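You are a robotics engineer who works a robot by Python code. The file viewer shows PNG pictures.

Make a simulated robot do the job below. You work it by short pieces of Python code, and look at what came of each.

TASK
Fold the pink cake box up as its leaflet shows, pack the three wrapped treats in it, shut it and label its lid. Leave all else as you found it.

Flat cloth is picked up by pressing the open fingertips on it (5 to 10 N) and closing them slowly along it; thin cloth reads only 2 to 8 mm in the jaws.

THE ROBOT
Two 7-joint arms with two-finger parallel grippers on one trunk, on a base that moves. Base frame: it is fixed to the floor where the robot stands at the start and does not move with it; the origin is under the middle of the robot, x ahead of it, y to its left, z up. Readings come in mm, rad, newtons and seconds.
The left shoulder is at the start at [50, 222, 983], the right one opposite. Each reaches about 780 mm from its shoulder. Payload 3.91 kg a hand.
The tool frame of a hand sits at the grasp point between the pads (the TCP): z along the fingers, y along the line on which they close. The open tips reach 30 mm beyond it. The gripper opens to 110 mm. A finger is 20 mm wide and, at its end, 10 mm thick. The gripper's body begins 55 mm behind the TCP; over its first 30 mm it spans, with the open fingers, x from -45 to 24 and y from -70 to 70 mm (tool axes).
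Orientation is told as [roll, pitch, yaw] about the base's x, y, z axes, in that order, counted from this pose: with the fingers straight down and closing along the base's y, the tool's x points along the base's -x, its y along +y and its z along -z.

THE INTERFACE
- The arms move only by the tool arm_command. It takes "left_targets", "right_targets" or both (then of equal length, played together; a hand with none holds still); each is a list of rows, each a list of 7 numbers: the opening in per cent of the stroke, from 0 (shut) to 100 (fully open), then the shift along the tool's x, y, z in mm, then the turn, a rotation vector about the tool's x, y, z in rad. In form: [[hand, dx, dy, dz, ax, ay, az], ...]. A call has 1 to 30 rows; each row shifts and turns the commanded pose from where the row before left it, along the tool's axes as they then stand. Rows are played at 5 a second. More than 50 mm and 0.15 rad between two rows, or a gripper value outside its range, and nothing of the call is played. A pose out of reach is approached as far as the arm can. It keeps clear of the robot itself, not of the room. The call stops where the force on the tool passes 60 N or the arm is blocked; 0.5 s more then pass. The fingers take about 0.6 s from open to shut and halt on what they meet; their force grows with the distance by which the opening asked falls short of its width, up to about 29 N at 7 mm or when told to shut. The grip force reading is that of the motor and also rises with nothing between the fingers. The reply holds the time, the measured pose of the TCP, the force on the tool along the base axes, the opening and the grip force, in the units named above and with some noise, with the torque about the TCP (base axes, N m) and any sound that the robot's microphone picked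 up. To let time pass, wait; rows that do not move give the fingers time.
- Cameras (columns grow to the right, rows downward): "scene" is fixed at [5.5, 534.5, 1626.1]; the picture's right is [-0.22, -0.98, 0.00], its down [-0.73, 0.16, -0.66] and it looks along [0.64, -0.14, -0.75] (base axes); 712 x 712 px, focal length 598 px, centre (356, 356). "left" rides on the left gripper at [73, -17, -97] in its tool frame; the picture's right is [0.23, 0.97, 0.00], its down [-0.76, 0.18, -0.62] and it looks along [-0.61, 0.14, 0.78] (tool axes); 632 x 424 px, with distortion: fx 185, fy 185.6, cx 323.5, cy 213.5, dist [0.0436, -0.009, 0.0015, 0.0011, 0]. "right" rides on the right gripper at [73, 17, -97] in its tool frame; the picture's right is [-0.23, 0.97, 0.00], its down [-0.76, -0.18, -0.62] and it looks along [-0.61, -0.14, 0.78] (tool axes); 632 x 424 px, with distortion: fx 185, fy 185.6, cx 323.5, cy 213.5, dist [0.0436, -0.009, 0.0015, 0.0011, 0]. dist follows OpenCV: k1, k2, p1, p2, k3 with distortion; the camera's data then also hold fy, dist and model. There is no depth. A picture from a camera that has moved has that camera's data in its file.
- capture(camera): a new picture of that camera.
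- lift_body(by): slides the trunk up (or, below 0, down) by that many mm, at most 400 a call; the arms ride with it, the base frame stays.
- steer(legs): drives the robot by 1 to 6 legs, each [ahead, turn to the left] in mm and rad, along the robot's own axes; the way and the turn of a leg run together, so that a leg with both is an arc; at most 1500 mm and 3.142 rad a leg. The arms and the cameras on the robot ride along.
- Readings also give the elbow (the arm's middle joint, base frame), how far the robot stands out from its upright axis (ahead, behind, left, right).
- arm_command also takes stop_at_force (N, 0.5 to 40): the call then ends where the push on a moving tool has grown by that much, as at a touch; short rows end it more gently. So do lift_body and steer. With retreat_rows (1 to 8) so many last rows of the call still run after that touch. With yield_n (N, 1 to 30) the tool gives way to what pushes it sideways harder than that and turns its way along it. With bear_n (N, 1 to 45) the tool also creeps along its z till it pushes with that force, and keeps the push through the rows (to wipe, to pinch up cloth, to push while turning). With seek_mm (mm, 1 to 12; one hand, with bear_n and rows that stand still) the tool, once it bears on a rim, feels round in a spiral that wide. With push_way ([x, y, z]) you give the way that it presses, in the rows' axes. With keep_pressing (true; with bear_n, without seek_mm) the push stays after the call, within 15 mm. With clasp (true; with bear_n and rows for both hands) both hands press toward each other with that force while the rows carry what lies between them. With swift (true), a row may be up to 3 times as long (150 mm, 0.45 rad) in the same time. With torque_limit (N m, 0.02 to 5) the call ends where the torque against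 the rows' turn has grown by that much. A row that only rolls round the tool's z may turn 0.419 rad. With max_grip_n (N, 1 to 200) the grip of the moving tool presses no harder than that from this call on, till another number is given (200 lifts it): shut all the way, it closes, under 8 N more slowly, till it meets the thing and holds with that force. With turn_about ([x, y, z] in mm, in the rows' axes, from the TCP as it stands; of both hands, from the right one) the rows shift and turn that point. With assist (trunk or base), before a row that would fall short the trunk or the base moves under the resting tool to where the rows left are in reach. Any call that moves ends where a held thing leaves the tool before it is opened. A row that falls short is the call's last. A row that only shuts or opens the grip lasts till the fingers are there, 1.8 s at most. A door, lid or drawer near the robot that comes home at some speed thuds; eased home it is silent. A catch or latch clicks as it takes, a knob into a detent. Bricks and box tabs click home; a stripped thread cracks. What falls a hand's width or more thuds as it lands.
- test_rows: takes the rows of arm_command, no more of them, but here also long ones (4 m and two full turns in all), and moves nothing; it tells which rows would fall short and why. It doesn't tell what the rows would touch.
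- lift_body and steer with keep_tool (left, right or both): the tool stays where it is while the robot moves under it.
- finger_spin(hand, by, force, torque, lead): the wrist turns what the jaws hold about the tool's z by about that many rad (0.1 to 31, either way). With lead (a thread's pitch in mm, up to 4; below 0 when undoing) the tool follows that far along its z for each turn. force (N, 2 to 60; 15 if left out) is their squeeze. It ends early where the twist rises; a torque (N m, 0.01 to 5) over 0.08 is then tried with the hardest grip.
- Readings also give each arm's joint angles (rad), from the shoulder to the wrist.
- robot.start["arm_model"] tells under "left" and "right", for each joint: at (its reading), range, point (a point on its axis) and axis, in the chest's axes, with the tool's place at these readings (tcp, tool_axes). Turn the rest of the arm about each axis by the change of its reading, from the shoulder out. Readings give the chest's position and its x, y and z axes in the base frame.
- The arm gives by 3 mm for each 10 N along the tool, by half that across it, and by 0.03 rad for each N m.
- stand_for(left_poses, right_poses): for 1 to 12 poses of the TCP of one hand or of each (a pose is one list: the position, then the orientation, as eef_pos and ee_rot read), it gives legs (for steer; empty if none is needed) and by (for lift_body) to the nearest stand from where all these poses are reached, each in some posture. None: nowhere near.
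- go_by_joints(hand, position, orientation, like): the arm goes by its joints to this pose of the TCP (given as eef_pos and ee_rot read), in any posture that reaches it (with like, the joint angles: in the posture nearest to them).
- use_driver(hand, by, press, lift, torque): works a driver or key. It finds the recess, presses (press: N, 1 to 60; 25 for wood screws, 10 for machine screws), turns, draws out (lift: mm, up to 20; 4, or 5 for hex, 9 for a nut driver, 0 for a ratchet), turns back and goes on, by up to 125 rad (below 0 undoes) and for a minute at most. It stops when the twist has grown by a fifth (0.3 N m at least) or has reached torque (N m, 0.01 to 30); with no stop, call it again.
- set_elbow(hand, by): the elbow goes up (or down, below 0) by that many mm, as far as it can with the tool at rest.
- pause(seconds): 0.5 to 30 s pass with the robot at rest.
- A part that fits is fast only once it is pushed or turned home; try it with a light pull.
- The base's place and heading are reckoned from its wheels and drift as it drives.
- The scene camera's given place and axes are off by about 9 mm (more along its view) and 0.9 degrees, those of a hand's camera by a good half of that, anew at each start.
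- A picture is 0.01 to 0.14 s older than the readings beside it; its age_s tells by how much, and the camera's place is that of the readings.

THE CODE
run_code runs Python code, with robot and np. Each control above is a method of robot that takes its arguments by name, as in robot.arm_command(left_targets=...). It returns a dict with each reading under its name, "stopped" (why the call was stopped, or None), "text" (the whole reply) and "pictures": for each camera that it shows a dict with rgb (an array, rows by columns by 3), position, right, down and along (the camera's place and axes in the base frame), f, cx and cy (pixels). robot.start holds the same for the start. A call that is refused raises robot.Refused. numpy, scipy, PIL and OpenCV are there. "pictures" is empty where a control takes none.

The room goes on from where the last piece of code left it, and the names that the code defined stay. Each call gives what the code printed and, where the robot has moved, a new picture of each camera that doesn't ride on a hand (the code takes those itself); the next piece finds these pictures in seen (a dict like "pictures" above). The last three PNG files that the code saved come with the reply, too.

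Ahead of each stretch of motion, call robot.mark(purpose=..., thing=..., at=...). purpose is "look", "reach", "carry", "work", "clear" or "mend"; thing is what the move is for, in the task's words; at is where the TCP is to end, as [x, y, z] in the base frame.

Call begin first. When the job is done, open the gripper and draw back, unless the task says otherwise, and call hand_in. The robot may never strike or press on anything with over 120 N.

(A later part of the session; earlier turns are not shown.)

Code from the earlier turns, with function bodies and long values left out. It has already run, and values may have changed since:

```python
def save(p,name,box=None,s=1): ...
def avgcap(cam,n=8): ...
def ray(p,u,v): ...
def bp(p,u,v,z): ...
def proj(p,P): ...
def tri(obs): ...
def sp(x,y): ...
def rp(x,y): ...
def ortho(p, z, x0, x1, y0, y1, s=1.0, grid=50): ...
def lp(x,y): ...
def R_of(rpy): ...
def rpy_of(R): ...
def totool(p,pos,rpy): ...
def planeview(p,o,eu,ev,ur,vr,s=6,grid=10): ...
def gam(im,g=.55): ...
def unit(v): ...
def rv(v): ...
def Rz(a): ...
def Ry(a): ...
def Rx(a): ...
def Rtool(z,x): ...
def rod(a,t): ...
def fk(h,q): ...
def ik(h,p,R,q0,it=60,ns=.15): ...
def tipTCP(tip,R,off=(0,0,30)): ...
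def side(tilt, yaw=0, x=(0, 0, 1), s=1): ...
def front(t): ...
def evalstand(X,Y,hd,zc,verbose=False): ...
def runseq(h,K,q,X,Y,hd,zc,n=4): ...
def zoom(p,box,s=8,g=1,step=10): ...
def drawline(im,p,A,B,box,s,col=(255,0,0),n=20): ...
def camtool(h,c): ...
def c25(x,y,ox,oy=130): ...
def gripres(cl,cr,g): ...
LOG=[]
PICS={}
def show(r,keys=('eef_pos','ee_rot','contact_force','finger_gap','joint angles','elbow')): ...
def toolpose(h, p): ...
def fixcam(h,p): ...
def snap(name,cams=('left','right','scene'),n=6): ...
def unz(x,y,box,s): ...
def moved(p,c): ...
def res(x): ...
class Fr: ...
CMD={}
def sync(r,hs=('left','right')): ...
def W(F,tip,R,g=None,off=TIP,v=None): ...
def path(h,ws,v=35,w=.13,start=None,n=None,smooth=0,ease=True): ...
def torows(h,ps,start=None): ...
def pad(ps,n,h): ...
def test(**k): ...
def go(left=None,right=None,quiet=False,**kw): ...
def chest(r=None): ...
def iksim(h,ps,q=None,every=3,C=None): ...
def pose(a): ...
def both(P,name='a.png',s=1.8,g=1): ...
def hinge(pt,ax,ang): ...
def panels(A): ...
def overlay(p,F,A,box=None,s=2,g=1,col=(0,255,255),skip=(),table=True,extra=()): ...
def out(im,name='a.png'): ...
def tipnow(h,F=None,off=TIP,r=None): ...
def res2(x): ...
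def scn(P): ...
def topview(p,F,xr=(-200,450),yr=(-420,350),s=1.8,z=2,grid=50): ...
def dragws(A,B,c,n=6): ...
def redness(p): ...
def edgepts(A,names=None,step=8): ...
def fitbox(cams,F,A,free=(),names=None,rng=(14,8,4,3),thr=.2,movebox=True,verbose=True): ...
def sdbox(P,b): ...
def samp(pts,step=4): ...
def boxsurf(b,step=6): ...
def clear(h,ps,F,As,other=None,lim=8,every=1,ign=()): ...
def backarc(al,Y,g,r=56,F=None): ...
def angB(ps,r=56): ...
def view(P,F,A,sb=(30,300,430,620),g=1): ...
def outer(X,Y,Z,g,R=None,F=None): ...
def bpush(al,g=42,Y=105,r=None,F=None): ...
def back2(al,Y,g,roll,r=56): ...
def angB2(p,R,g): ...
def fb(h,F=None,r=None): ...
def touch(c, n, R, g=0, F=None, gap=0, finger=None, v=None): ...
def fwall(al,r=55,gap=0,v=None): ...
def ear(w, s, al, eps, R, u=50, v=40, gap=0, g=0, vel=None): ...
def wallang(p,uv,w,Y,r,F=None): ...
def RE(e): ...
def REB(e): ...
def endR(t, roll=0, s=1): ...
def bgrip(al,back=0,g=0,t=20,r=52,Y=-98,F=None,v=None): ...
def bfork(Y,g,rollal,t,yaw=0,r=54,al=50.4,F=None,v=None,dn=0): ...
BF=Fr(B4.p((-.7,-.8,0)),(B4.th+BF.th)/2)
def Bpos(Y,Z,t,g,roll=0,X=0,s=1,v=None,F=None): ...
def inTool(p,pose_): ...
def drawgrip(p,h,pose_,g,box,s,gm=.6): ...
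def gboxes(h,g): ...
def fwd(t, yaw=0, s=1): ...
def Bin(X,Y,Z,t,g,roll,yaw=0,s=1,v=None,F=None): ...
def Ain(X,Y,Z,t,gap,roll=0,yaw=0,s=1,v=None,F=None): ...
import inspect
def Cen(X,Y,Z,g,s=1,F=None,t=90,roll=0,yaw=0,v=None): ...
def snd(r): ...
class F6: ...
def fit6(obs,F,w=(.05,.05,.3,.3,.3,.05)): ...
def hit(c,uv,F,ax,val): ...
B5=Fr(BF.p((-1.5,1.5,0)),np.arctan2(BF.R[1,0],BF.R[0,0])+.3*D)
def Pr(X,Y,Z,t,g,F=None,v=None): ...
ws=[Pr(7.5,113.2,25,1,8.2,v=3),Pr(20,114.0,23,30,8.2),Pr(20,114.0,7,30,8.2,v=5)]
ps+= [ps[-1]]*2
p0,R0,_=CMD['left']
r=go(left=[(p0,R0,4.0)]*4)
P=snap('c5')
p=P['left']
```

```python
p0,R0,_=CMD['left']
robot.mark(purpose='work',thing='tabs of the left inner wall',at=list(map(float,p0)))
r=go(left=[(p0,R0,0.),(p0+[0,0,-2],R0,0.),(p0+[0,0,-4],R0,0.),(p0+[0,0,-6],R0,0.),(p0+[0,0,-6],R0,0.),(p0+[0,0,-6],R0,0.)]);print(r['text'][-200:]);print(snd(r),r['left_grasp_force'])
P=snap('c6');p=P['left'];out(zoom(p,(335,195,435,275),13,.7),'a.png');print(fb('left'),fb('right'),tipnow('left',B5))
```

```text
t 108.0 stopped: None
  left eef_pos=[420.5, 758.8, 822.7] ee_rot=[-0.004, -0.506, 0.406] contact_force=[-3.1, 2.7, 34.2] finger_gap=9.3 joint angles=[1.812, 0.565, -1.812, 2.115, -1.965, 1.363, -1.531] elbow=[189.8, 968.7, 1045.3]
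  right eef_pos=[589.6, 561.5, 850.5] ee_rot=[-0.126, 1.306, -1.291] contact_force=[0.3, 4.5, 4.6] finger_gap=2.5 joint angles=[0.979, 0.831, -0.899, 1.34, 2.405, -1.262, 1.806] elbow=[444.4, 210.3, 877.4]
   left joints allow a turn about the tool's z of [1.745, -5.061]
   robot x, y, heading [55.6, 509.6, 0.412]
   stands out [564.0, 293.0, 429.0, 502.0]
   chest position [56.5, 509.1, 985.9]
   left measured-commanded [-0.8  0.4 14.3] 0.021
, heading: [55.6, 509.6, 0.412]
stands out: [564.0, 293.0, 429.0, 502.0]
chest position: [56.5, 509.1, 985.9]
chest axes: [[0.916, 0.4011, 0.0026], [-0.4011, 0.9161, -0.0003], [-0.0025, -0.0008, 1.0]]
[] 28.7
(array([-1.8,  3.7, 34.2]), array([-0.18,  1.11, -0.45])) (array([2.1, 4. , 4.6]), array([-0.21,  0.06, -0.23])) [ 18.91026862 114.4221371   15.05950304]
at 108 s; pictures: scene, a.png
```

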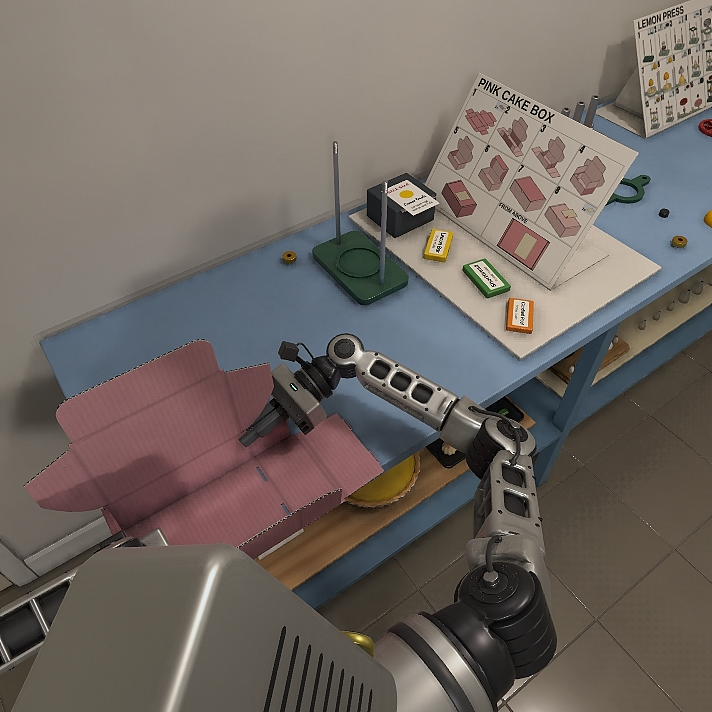

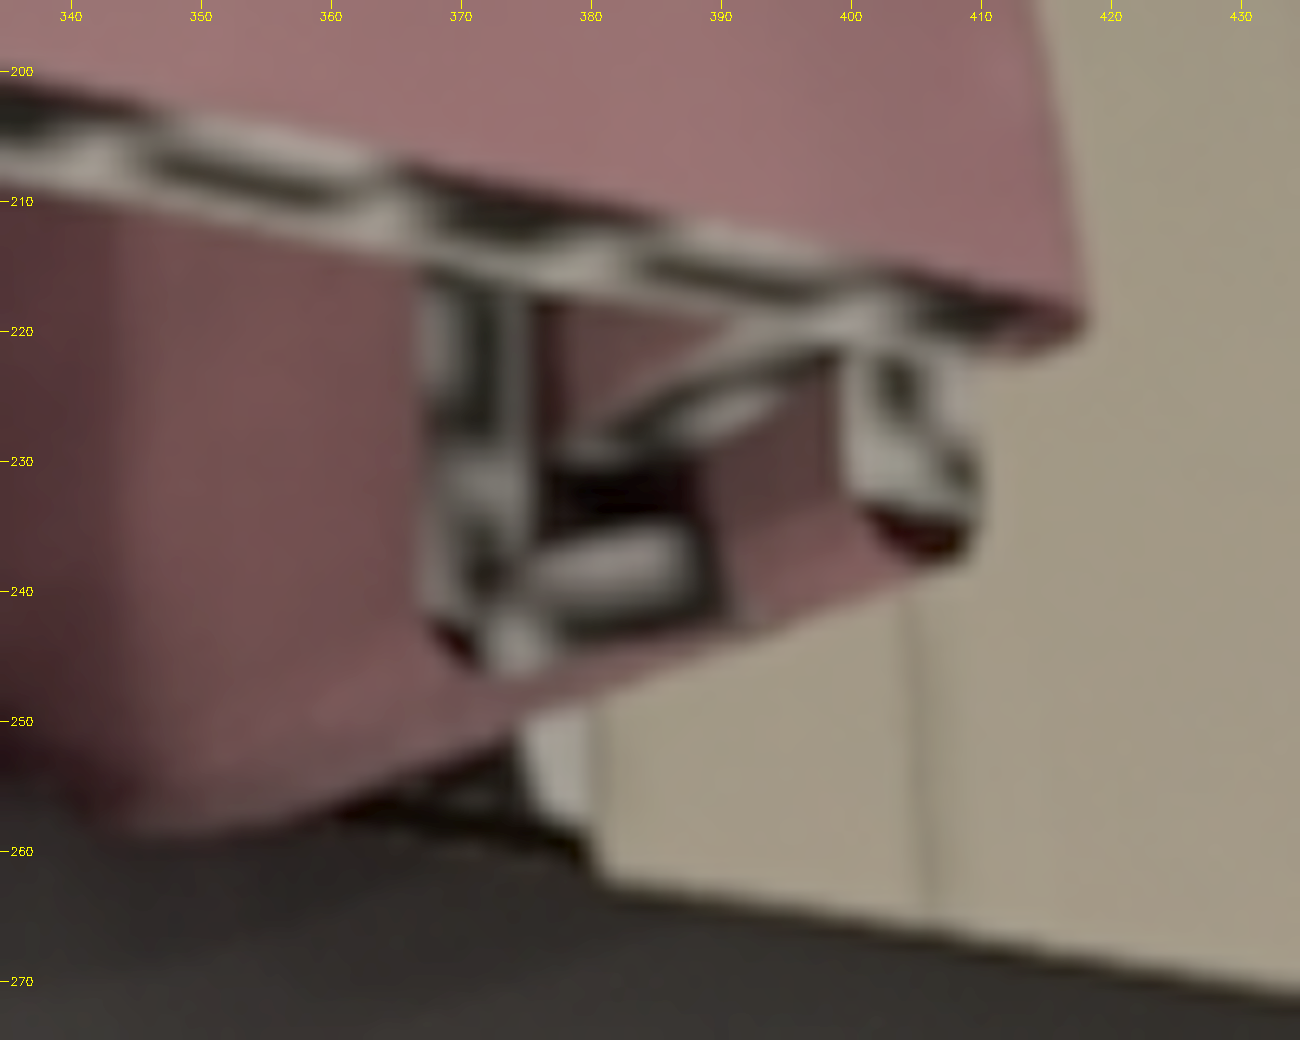

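```python
print([np.round(hit(p,uv,B5,0,-73),1) for uv in((374,246.5),(390,243))])
p0,R0,_=CMD['left']
robot.mark(purpose='work',thing='tabs of the left inner wall',at=list(map(float,p0)))
r=go(left=[(p0,R0,7.6)]*4);print(r['text'][-200:]);print(snd(r),r['left_grasp_force'])
SND=[]
_cap=robot.capture
c=robot.capture(camera='left');print(c['text'][-400:])
P=snap('c7');p=P['left'];out(zoom(p,(335,195,435,275),13,.7),'a.png');print(fb('left'),fb('right'),tipnow('left',B5))
```

```text
[array([-73. , 109.6,  81.8]), array([-73. , 112.6,  80.7])]
t 110.0 stopped: None
  left eef_pos=[420.8, 758.8, 823.6] ee_rot=[-0.007, -0.496, 0.391] contact_force=[-1.7, -0.5, 2.5] finger_gap=9.6 joint angles=[1.815, 0.572, -1.806, 2.114, -1.95, 1.356, -1.555] elbow=[186.8, 970.4, 1042.9]
  right eef_pos=[589.5, 560.2, 850.4] ee_rot=[-0.138, 1.307, -1.299] contact_force=[-1.5, 1.4, 7.0] finger_gap=2.5 joint angles=[0.979, 0.833, -0.897, 1.34, 2.407, -1.264, 1.808] elbow=[444.3, 207.9, 877.4]
   left joints allow a turn about the tool's z of [1.571, -4.887]
   robot x, y, heading [55.6, 509.6, 0.412]
   stands out [565.0, 293.0, 430.0, 502.0]
   chest position [57.3, 511.0, 984.9]
   left measured-commanded [-0.5  0.4 15.2] 0.039
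 y, heading: [55.6, 509.6, 0.412]
stands out: [565.0, 293.0, 430.0, 502.0]
chest position: [57.3, 511.0, 984.9]
chest axes: [[0.916, 0.4011, 0.0007], [-0.4011, 0.916, -0.0005], [-0.0009, 0.0002, 1.0]]
[] 4.7
taken
(array([-1.8,  0.2,  2.5]), array([ 0.02,  0.24, -0.12])) (array([-0.8,  1.9,  7. ]), array([-0.17,  0.08, -0.25])) [ 18.91435557 113.99948731  15.81584928]
at 110 s; pictures: scene, a.png
```

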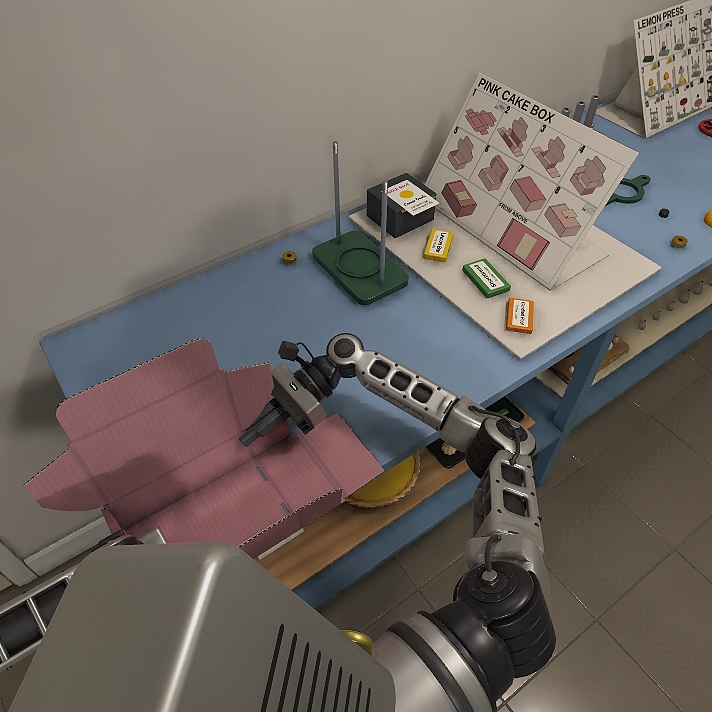

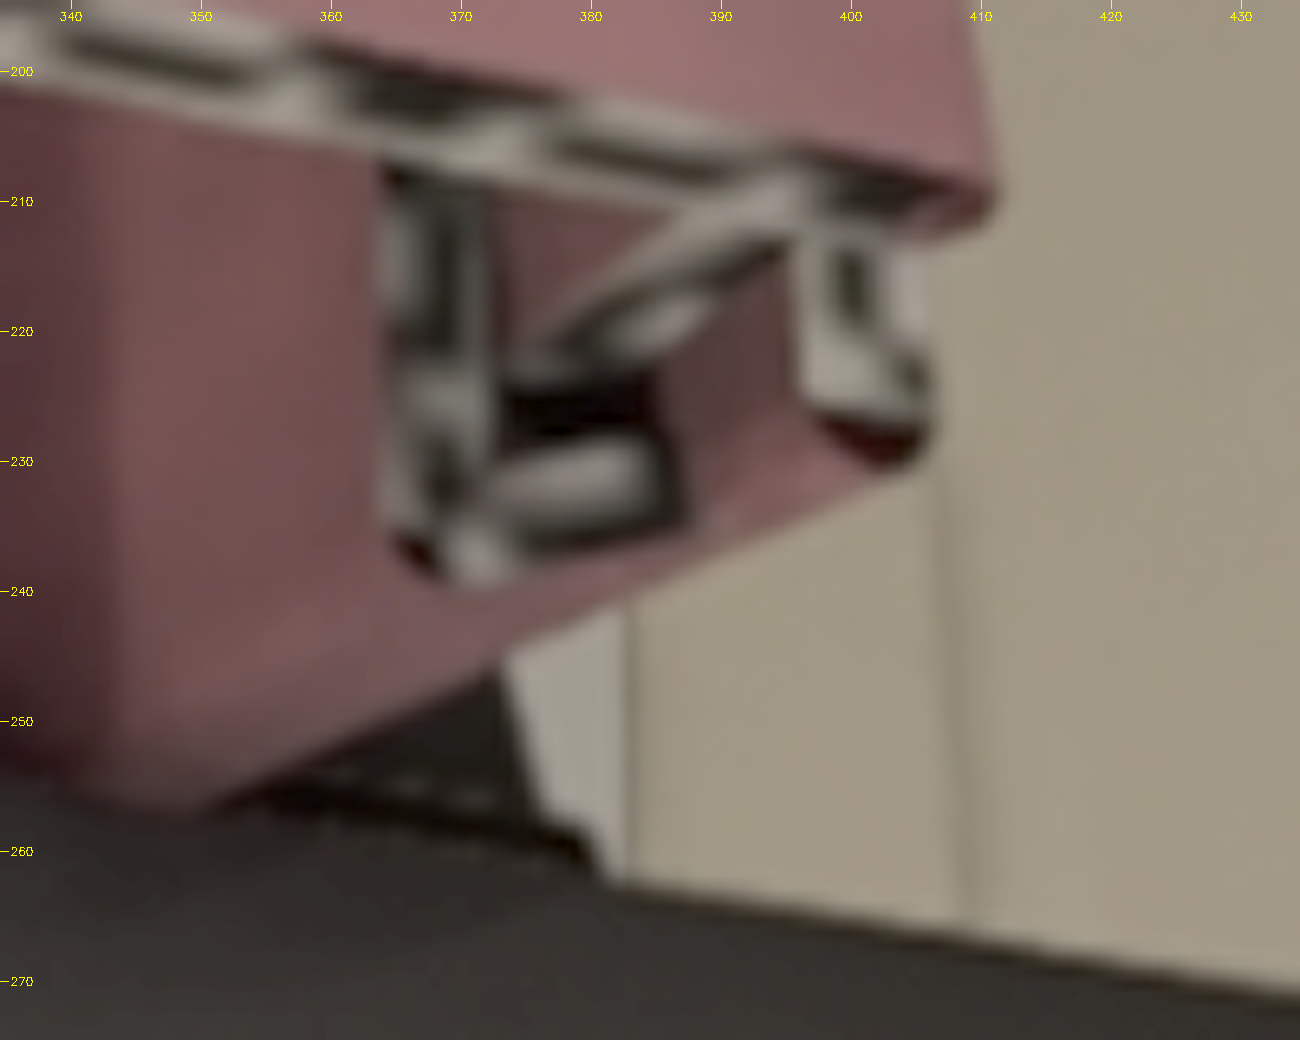

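```python
keys=set()
for q in LOG: keys|=set(q.keys())
print(keys);print([(q['t'],[l for l in q['text'].split('\n') if ':' not in l or 'ound' in l]) for q in LOG if any((':' not in l or 'ound' in l) for l in q['text'].split('\n'))])
print(list(PICS))
sync(LOG[-1],['left'])
out(zoom(PICS['c0']['left'],(245,20,290,135),10,.7),'a.png')
out(zoom(scn(PICS['c7']),(320,400,400,490),11,1),'b.png')
```

```text
{'right_mean force', 'left_eef_pos', 'left_finger_gap', 'right_finger_gap', 'trunk travel left (down, up)', 'right_joint angles', 'stands out', 'stopped in row 7 (right hand)', 'right_eef_pos', 'left_grasp_force', 'left_ee_rot', "left joints allow a turn about the tool's z of", 'left_joint angles', 'robot x, y, heading', 'chest position', 'text', 'right_contact_force', 'chest axes', 'left_elbow', 'right_ee_rot', 'left_contact_force', 'right_elbow', 'stopped', 'pictures', 'right_ft_torque', 'left_ft_torque', "right joints allow a turn about the tool's z of", 'right_grasp_force', 't', 'stopped in row 5 (left hand)', 'left_mean force', 'right_still pressing with'}
[]
['start', 'ready0', 'stand1', 'above', 'drag1', 'drag2', 'ear1', 'pulled', 'back112', 'backrel', 'backrel2', 'back145', 'backrel3', 'front0', 'front170', 'front170b', 'front_rel', 'front_rel2', 'earFL', 'earBL0', 'earBL', 'fork', 'end55', 'upright', 'wrap', 'c0', 'c1', 'c2', 'c3', 'c4', 'c5', 'c6', 'c7']
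at 110 s; pictures: a.png, b.png
```

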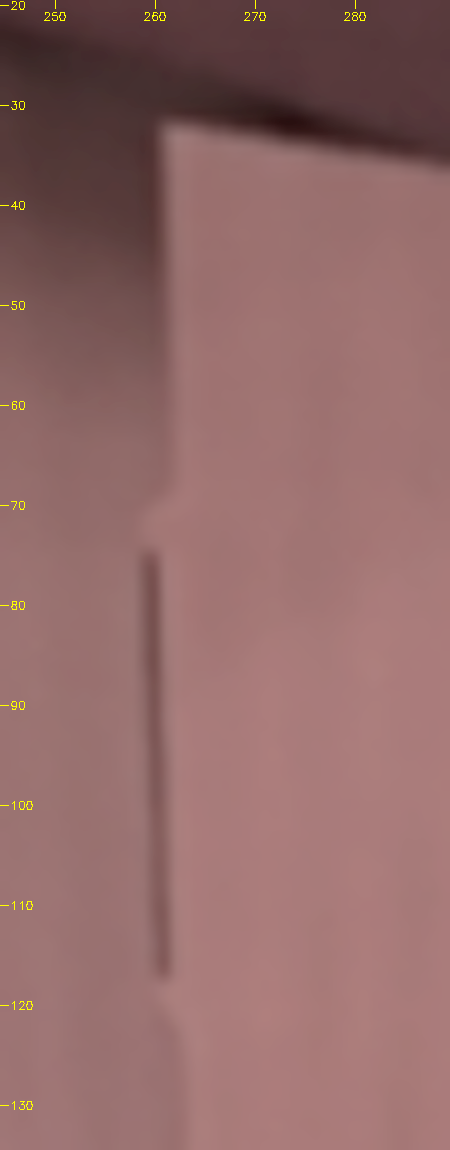

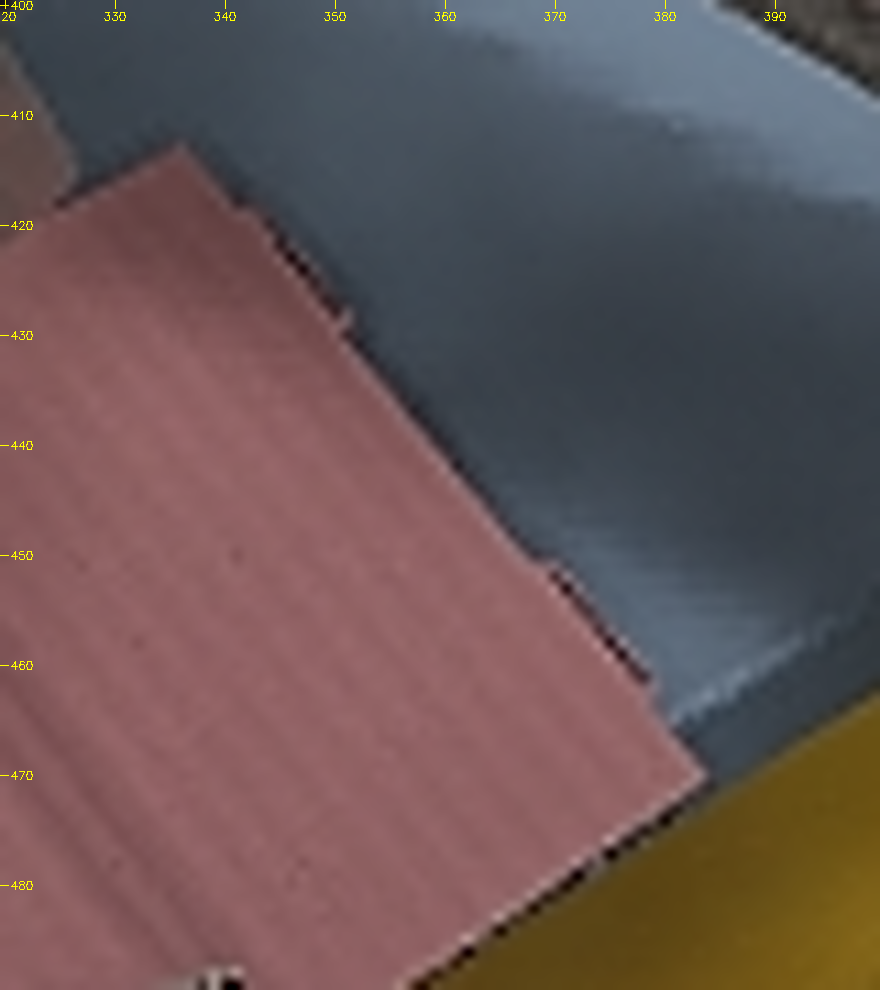

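```python
ps=path('left',[Pr(20,114.0,-3,30,7.6)],v=5,ease=False);ps+=[ps[-1]]*2
robot.mark(purpose='work',thing='tabs of the left inner wall',at=list(map(float,ps[-1][0])))
r=go(left=ps);print(r['text'][-200:]);print(snd(r),r['left_grasp_force'])
P=snap('c8');p=P['left'];out(zoom(p,(335,195,435,275),13,.7),'a.png');print(fb('left'),fb('right'),tipnow('left',B5))
```

```text
t 111.2 stopped: stopped in row 5 (left hand): the force on the tool passed its limit at 62 N (the readings are from after the stop); the commanded pose is now the measured one
  left eef_pos=[423.0, 758.0, 823.8] ee_rot=[-0.015, -0.495, 0.412] contact_force=[0.3, 1.7, 9.2] finger_gap=10.0 joint angles=[1.808, 0.569, -1.801, 2.103, -1.953, 1.356, -1.545] elbow=[188.3, 966.9, 1041.1]
  right eef_pos=[591.0, 561.1, 851.1] ee_rot=[-0.115, 1.308, -1.285] contact_force=[1.3, -0.9, 2.7] finger_gap=2.5 joint angles=[0.979, 0.836, -0.895, 1.344, 2.403, -1.253, 1.81] elbow=[443.9, 206.5, 878.7]
   left joints allow a turn about the tool's z of [1.571, -4.887]
   robot x, y, heading [55.7, 509.5, 0.412]
   stands out [566.0, 293.0, 429.0, 503.0]
   chest position [56.4, 509.7, 983.2]
   heard click, click
   stops so far 1, the hardest at 62 N
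   stopped in row 5 (left hand) the force on the tool passed its limit at 62 N (the readings are from after the stop); the commanded pose is now the measured one
   left measured-commanded [0. 0. 0.] 0.0
ick
stops so far: 1, the hardest at 62 N
stopped in row 5 (left hand): the force on the tool passed its limit at 62 N (the readings are from after the stop); the commanded pose is now the measured one
['heard: click, click'] 6.8
(array([1. , 1.4, 9.2]), array([ 0.05,  0.61, -0.13])) (array([ 0.8, -1.3,  2.7]), array([-0.06,  0.03, -0.17])) [ 20.58661664 112.44177179  16.00390854]
at 111 s; hardest force stop 62 N; pictures: scene, a.png
```

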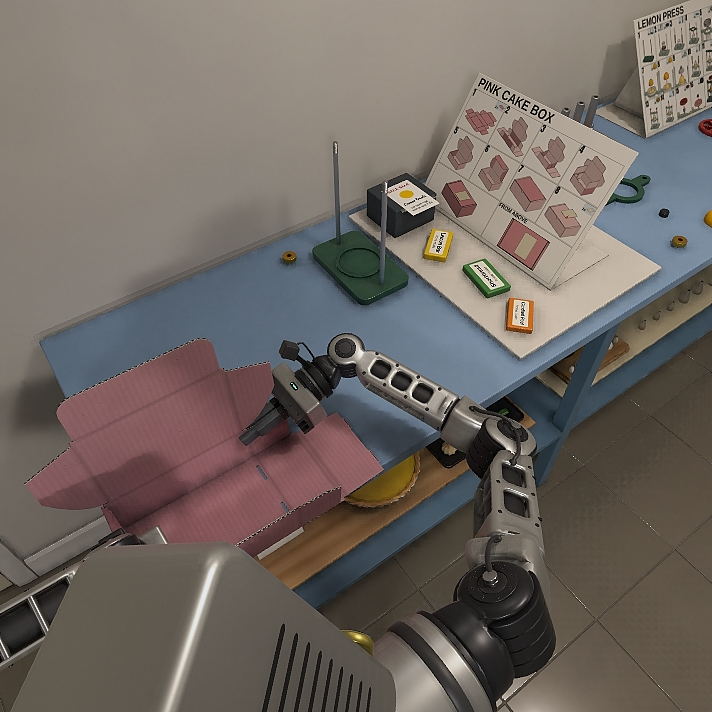

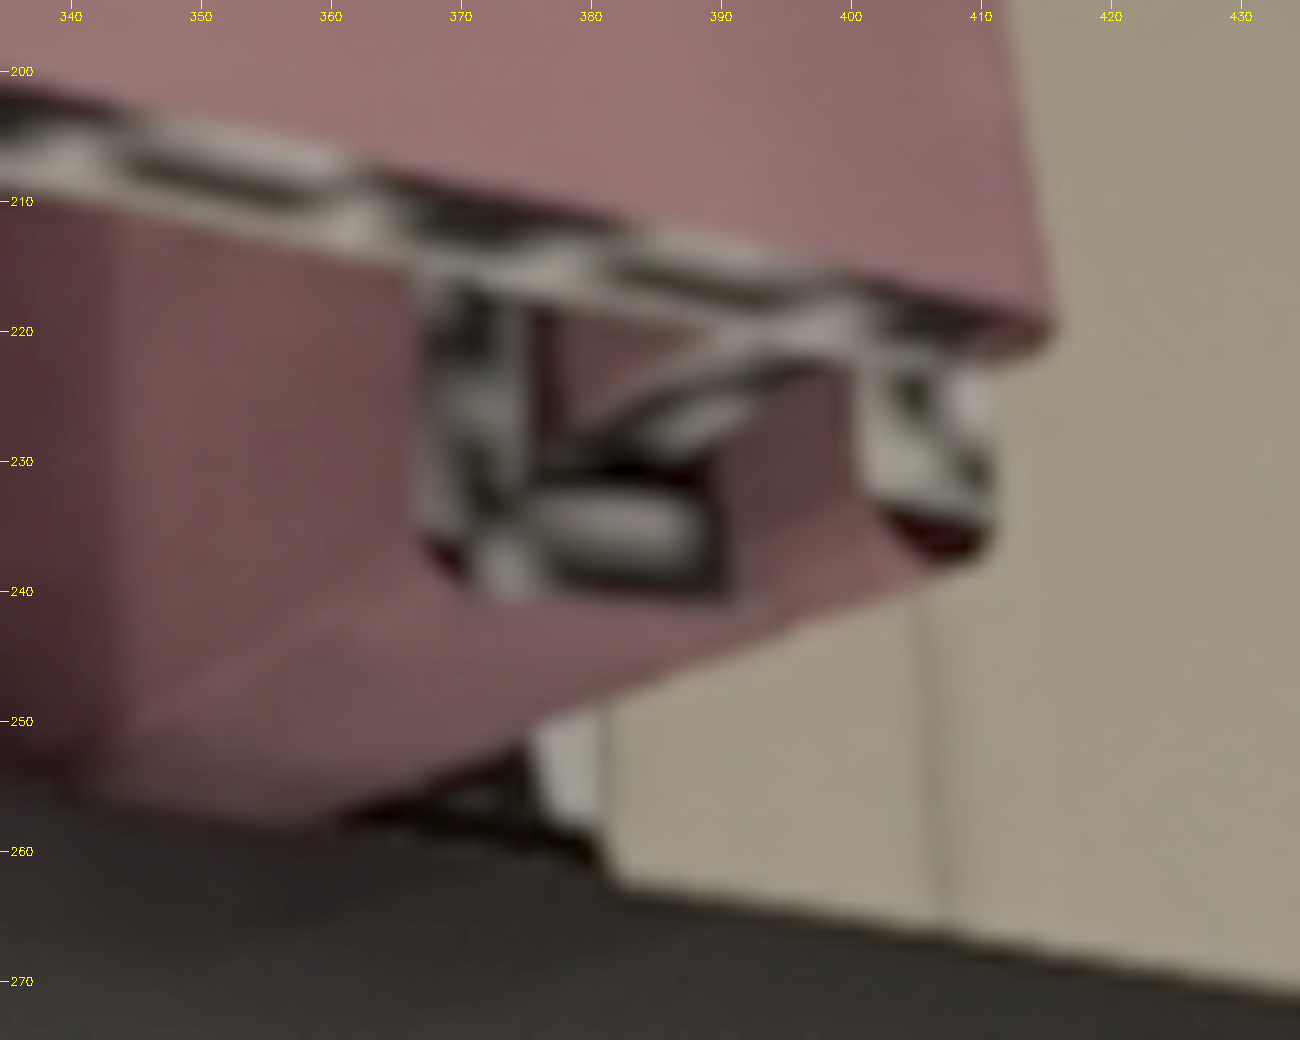

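```python
sync(LOG[-1])
for q in LOG[-22:]:
    s_=''
    for h in('left','right'):
        R=BF.R.T@R_of(q[h+'_ee_rot']);s_+=' | %s tip%s z%s x%s gap%.0f F%s'%(h[0],np.round(tipnow(h,BF,r=q)).astype(int),np.round(R[:,2],2),np.round(R[:,0],2),q[h+'_finger_gap'],fb(h,r=q)[0])
    print(q['t'],s_)
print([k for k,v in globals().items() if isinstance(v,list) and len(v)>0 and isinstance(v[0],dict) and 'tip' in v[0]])
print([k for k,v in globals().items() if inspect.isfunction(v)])
out(np.vstack([np.hstack([PICS[n]['left']['rgb'],PICS[n]['scene']['rgb'][250:674,0:500]]) for n in('earBL','end55','upright')]),'a.png')
```

```text
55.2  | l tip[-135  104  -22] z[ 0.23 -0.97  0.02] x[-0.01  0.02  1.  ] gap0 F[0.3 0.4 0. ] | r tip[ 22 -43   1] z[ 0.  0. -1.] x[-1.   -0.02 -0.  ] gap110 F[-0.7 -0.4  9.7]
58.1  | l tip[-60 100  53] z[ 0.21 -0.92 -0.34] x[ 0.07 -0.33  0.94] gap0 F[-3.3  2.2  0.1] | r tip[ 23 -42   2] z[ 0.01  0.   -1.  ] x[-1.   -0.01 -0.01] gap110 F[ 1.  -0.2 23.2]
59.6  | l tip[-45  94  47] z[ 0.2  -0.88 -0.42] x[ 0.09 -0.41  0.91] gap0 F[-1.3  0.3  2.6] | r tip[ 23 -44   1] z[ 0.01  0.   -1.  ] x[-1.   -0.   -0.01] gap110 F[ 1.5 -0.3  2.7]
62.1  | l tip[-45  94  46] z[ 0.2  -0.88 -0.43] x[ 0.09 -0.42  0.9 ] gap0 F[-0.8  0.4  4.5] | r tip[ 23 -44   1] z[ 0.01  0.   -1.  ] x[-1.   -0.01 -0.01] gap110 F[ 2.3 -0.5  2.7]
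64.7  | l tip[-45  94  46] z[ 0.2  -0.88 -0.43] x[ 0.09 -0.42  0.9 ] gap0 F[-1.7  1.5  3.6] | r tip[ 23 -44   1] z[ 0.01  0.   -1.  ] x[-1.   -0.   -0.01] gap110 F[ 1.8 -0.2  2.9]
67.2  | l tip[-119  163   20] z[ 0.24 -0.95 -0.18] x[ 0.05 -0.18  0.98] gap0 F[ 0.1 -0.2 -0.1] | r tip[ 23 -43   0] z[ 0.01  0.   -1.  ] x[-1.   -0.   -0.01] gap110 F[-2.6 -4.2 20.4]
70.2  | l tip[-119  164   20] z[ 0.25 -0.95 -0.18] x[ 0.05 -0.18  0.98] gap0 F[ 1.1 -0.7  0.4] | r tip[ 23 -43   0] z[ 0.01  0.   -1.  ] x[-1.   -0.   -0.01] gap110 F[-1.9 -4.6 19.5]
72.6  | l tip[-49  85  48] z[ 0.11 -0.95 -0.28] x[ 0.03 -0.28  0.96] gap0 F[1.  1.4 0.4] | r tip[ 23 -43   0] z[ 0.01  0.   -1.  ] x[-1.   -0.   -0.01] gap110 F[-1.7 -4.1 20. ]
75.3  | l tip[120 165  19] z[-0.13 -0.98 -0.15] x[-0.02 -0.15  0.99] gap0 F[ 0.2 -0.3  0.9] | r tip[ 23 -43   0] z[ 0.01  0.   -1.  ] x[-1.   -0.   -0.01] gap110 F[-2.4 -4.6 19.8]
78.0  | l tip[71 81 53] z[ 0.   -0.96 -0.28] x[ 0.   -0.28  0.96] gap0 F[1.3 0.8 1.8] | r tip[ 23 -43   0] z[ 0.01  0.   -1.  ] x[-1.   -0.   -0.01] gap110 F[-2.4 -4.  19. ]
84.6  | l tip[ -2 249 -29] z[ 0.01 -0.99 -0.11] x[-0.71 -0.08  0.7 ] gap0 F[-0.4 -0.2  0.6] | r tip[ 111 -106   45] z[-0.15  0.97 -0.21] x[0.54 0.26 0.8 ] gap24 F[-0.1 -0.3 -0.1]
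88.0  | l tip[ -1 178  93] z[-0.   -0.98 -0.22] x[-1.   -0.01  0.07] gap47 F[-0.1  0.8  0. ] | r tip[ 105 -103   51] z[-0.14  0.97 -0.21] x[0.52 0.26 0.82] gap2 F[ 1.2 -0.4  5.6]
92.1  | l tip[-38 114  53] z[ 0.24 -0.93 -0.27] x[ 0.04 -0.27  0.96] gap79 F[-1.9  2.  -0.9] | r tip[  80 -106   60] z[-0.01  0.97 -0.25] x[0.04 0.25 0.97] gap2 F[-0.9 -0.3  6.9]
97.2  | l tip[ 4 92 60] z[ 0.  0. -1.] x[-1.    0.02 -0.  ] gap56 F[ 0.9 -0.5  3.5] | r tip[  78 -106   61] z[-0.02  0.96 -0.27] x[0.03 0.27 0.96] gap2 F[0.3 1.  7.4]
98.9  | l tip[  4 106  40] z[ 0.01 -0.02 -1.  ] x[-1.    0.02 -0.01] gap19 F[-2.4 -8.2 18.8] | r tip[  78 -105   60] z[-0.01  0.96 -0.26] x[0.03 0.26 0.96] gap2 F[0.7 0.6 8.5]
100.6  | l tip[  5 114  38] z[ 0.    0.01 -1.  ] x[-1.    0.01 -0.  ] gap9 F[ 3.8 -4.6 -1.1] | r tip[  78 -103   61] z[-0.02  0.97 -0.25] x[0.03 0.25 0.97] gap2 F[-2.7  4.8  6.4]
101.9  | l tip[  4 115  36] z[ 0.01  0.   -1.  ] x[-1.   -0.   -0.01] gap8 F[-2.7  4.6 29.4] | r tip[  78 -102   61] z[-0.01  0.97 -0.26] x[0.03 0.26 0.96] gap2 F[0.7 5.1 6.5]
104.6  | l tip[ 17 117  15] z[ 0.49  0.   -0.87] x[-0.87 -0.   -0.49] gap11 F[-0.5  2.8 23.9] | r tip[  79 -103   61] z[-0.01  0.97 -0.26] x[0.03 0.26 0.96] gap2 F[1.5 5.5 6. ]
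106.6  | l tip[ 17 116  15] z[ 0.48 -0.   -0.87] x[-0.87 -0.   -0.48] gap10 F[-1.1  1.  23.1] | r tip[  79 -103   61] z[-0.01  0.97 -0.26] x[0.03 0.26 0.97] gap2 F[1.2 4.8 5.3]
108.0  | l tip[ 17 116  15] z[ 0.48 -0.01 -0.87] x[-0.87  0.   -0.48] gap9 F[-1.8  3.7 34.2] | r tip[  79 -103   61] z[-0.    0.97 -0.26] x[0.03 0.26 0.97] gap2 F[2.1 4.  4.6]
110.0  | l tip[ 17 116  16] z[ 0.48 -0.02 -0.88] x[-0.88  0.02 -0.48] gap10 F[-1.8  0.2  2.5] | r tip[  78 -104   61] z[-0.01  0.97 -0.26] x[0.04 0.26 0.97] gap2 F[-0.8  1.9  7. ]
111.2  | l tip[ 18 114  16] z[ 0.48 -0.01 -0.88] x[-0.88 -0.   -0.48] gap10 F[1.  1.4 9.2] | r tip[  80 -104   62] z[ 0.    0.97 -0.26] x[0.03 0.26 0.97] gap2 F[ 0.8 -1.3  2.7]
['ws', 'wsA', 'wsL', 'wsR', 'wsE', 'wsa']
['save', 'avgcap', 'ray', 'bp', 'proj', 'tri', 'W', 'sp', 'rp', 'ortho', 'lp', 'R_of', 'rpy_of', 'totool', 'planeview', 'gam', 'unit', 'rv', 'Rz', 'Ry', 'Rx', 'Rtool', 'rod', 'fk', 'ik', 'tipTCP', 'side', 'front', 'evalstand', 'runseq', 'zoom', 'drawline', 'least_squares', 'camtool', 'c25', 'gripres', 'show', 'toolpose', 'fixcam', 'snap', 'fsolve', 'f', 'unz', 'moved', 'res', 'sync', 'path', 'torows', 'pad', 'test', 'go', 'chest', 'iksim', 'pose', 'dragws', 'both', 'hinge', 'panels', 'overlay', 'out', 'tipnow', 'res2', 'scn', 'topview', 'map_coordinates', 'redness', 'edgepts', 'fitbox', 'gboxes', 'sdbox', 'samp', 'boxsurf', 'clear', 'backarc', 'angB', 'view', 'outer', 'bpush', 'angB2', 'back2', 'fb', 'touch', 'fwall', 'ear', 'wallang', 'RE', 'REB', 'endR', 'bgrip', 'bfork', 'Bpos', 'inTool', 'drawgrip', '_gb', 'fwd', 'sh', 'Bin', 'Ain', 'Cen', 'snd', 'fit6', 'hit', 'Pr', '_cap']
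at 111 s; pictures: a.png
```

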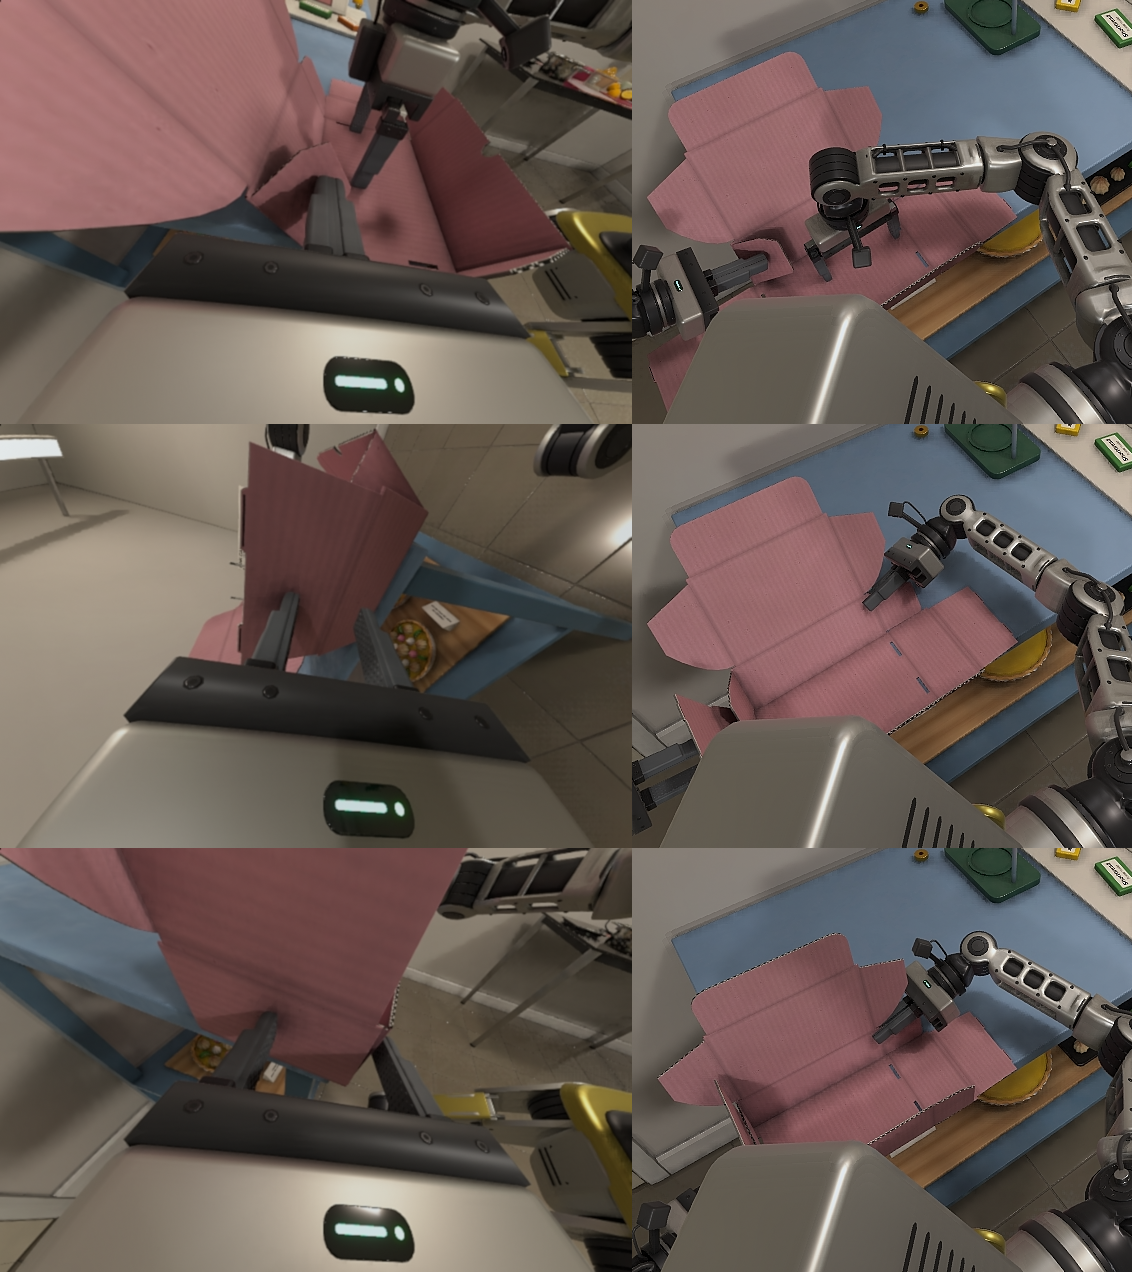

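```python
P=PICS['c8']
A=dict(F=84,B=87,eFL=90,eBL=90,oL=90,rL=90,iL=90)
B6=Fr(B5.p((0.5,-1.5,0)),np.arctan2(B5.R[1,0],B5.R[0,0]))
view(P,B6,A,sb=(10,320,410,600))
```

```text
at 111 s; pictures: a.png, b.png
```

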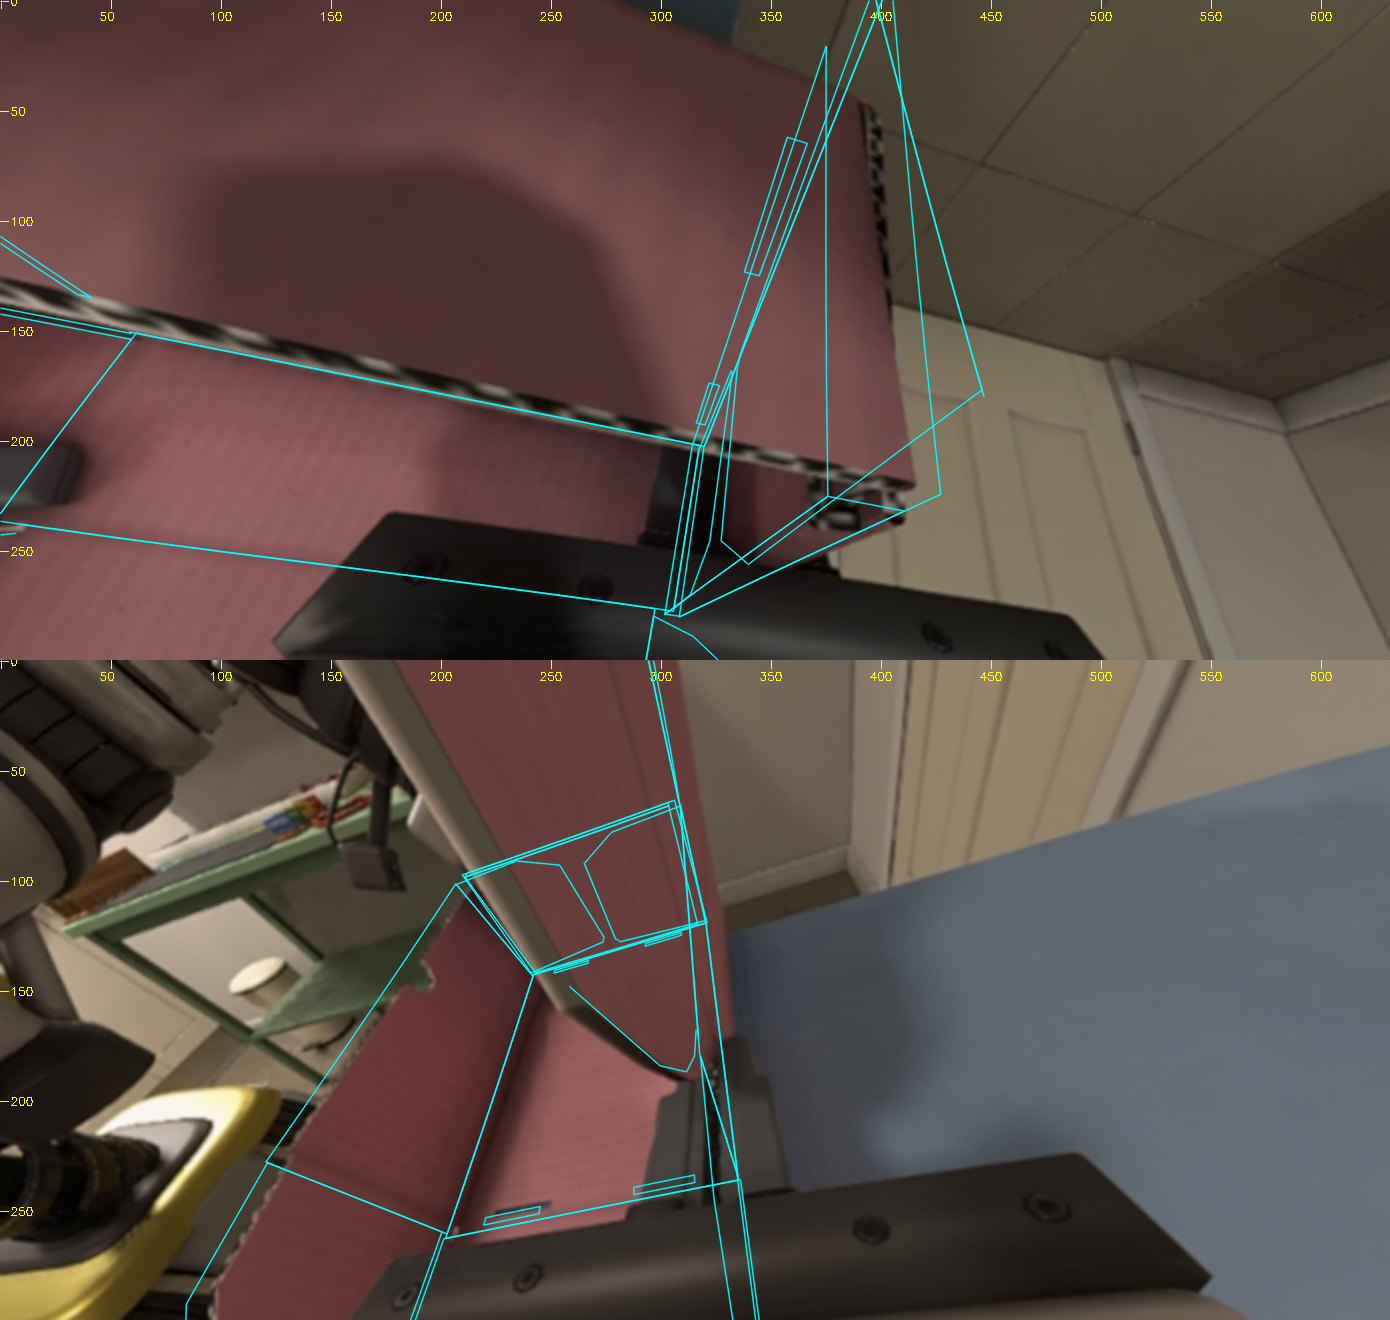

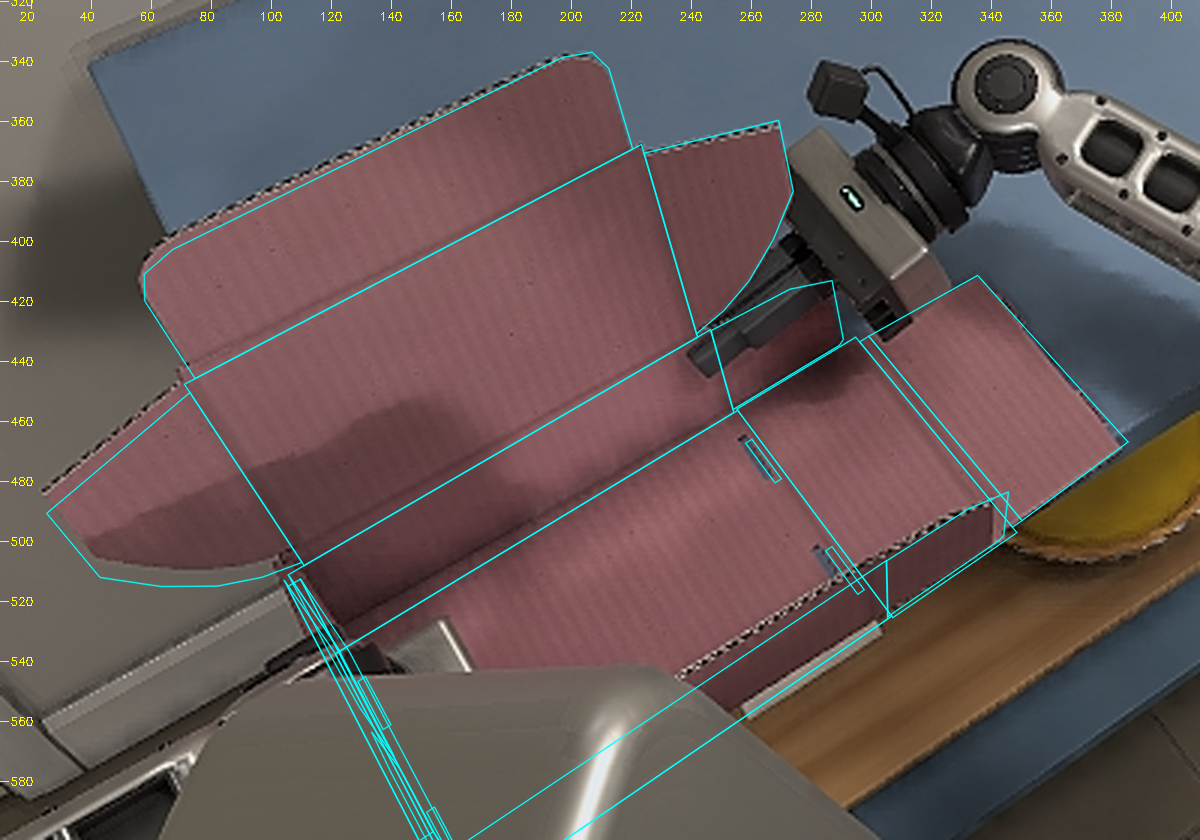

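```python
out(zoom(P['right'],(80,70,330,300),5,.8),'a.png');out(zoom(scn(P),(230,400,400,540),7,1),'b.png')
```

```text
at 111 s; pictures: a.png, b.png
```

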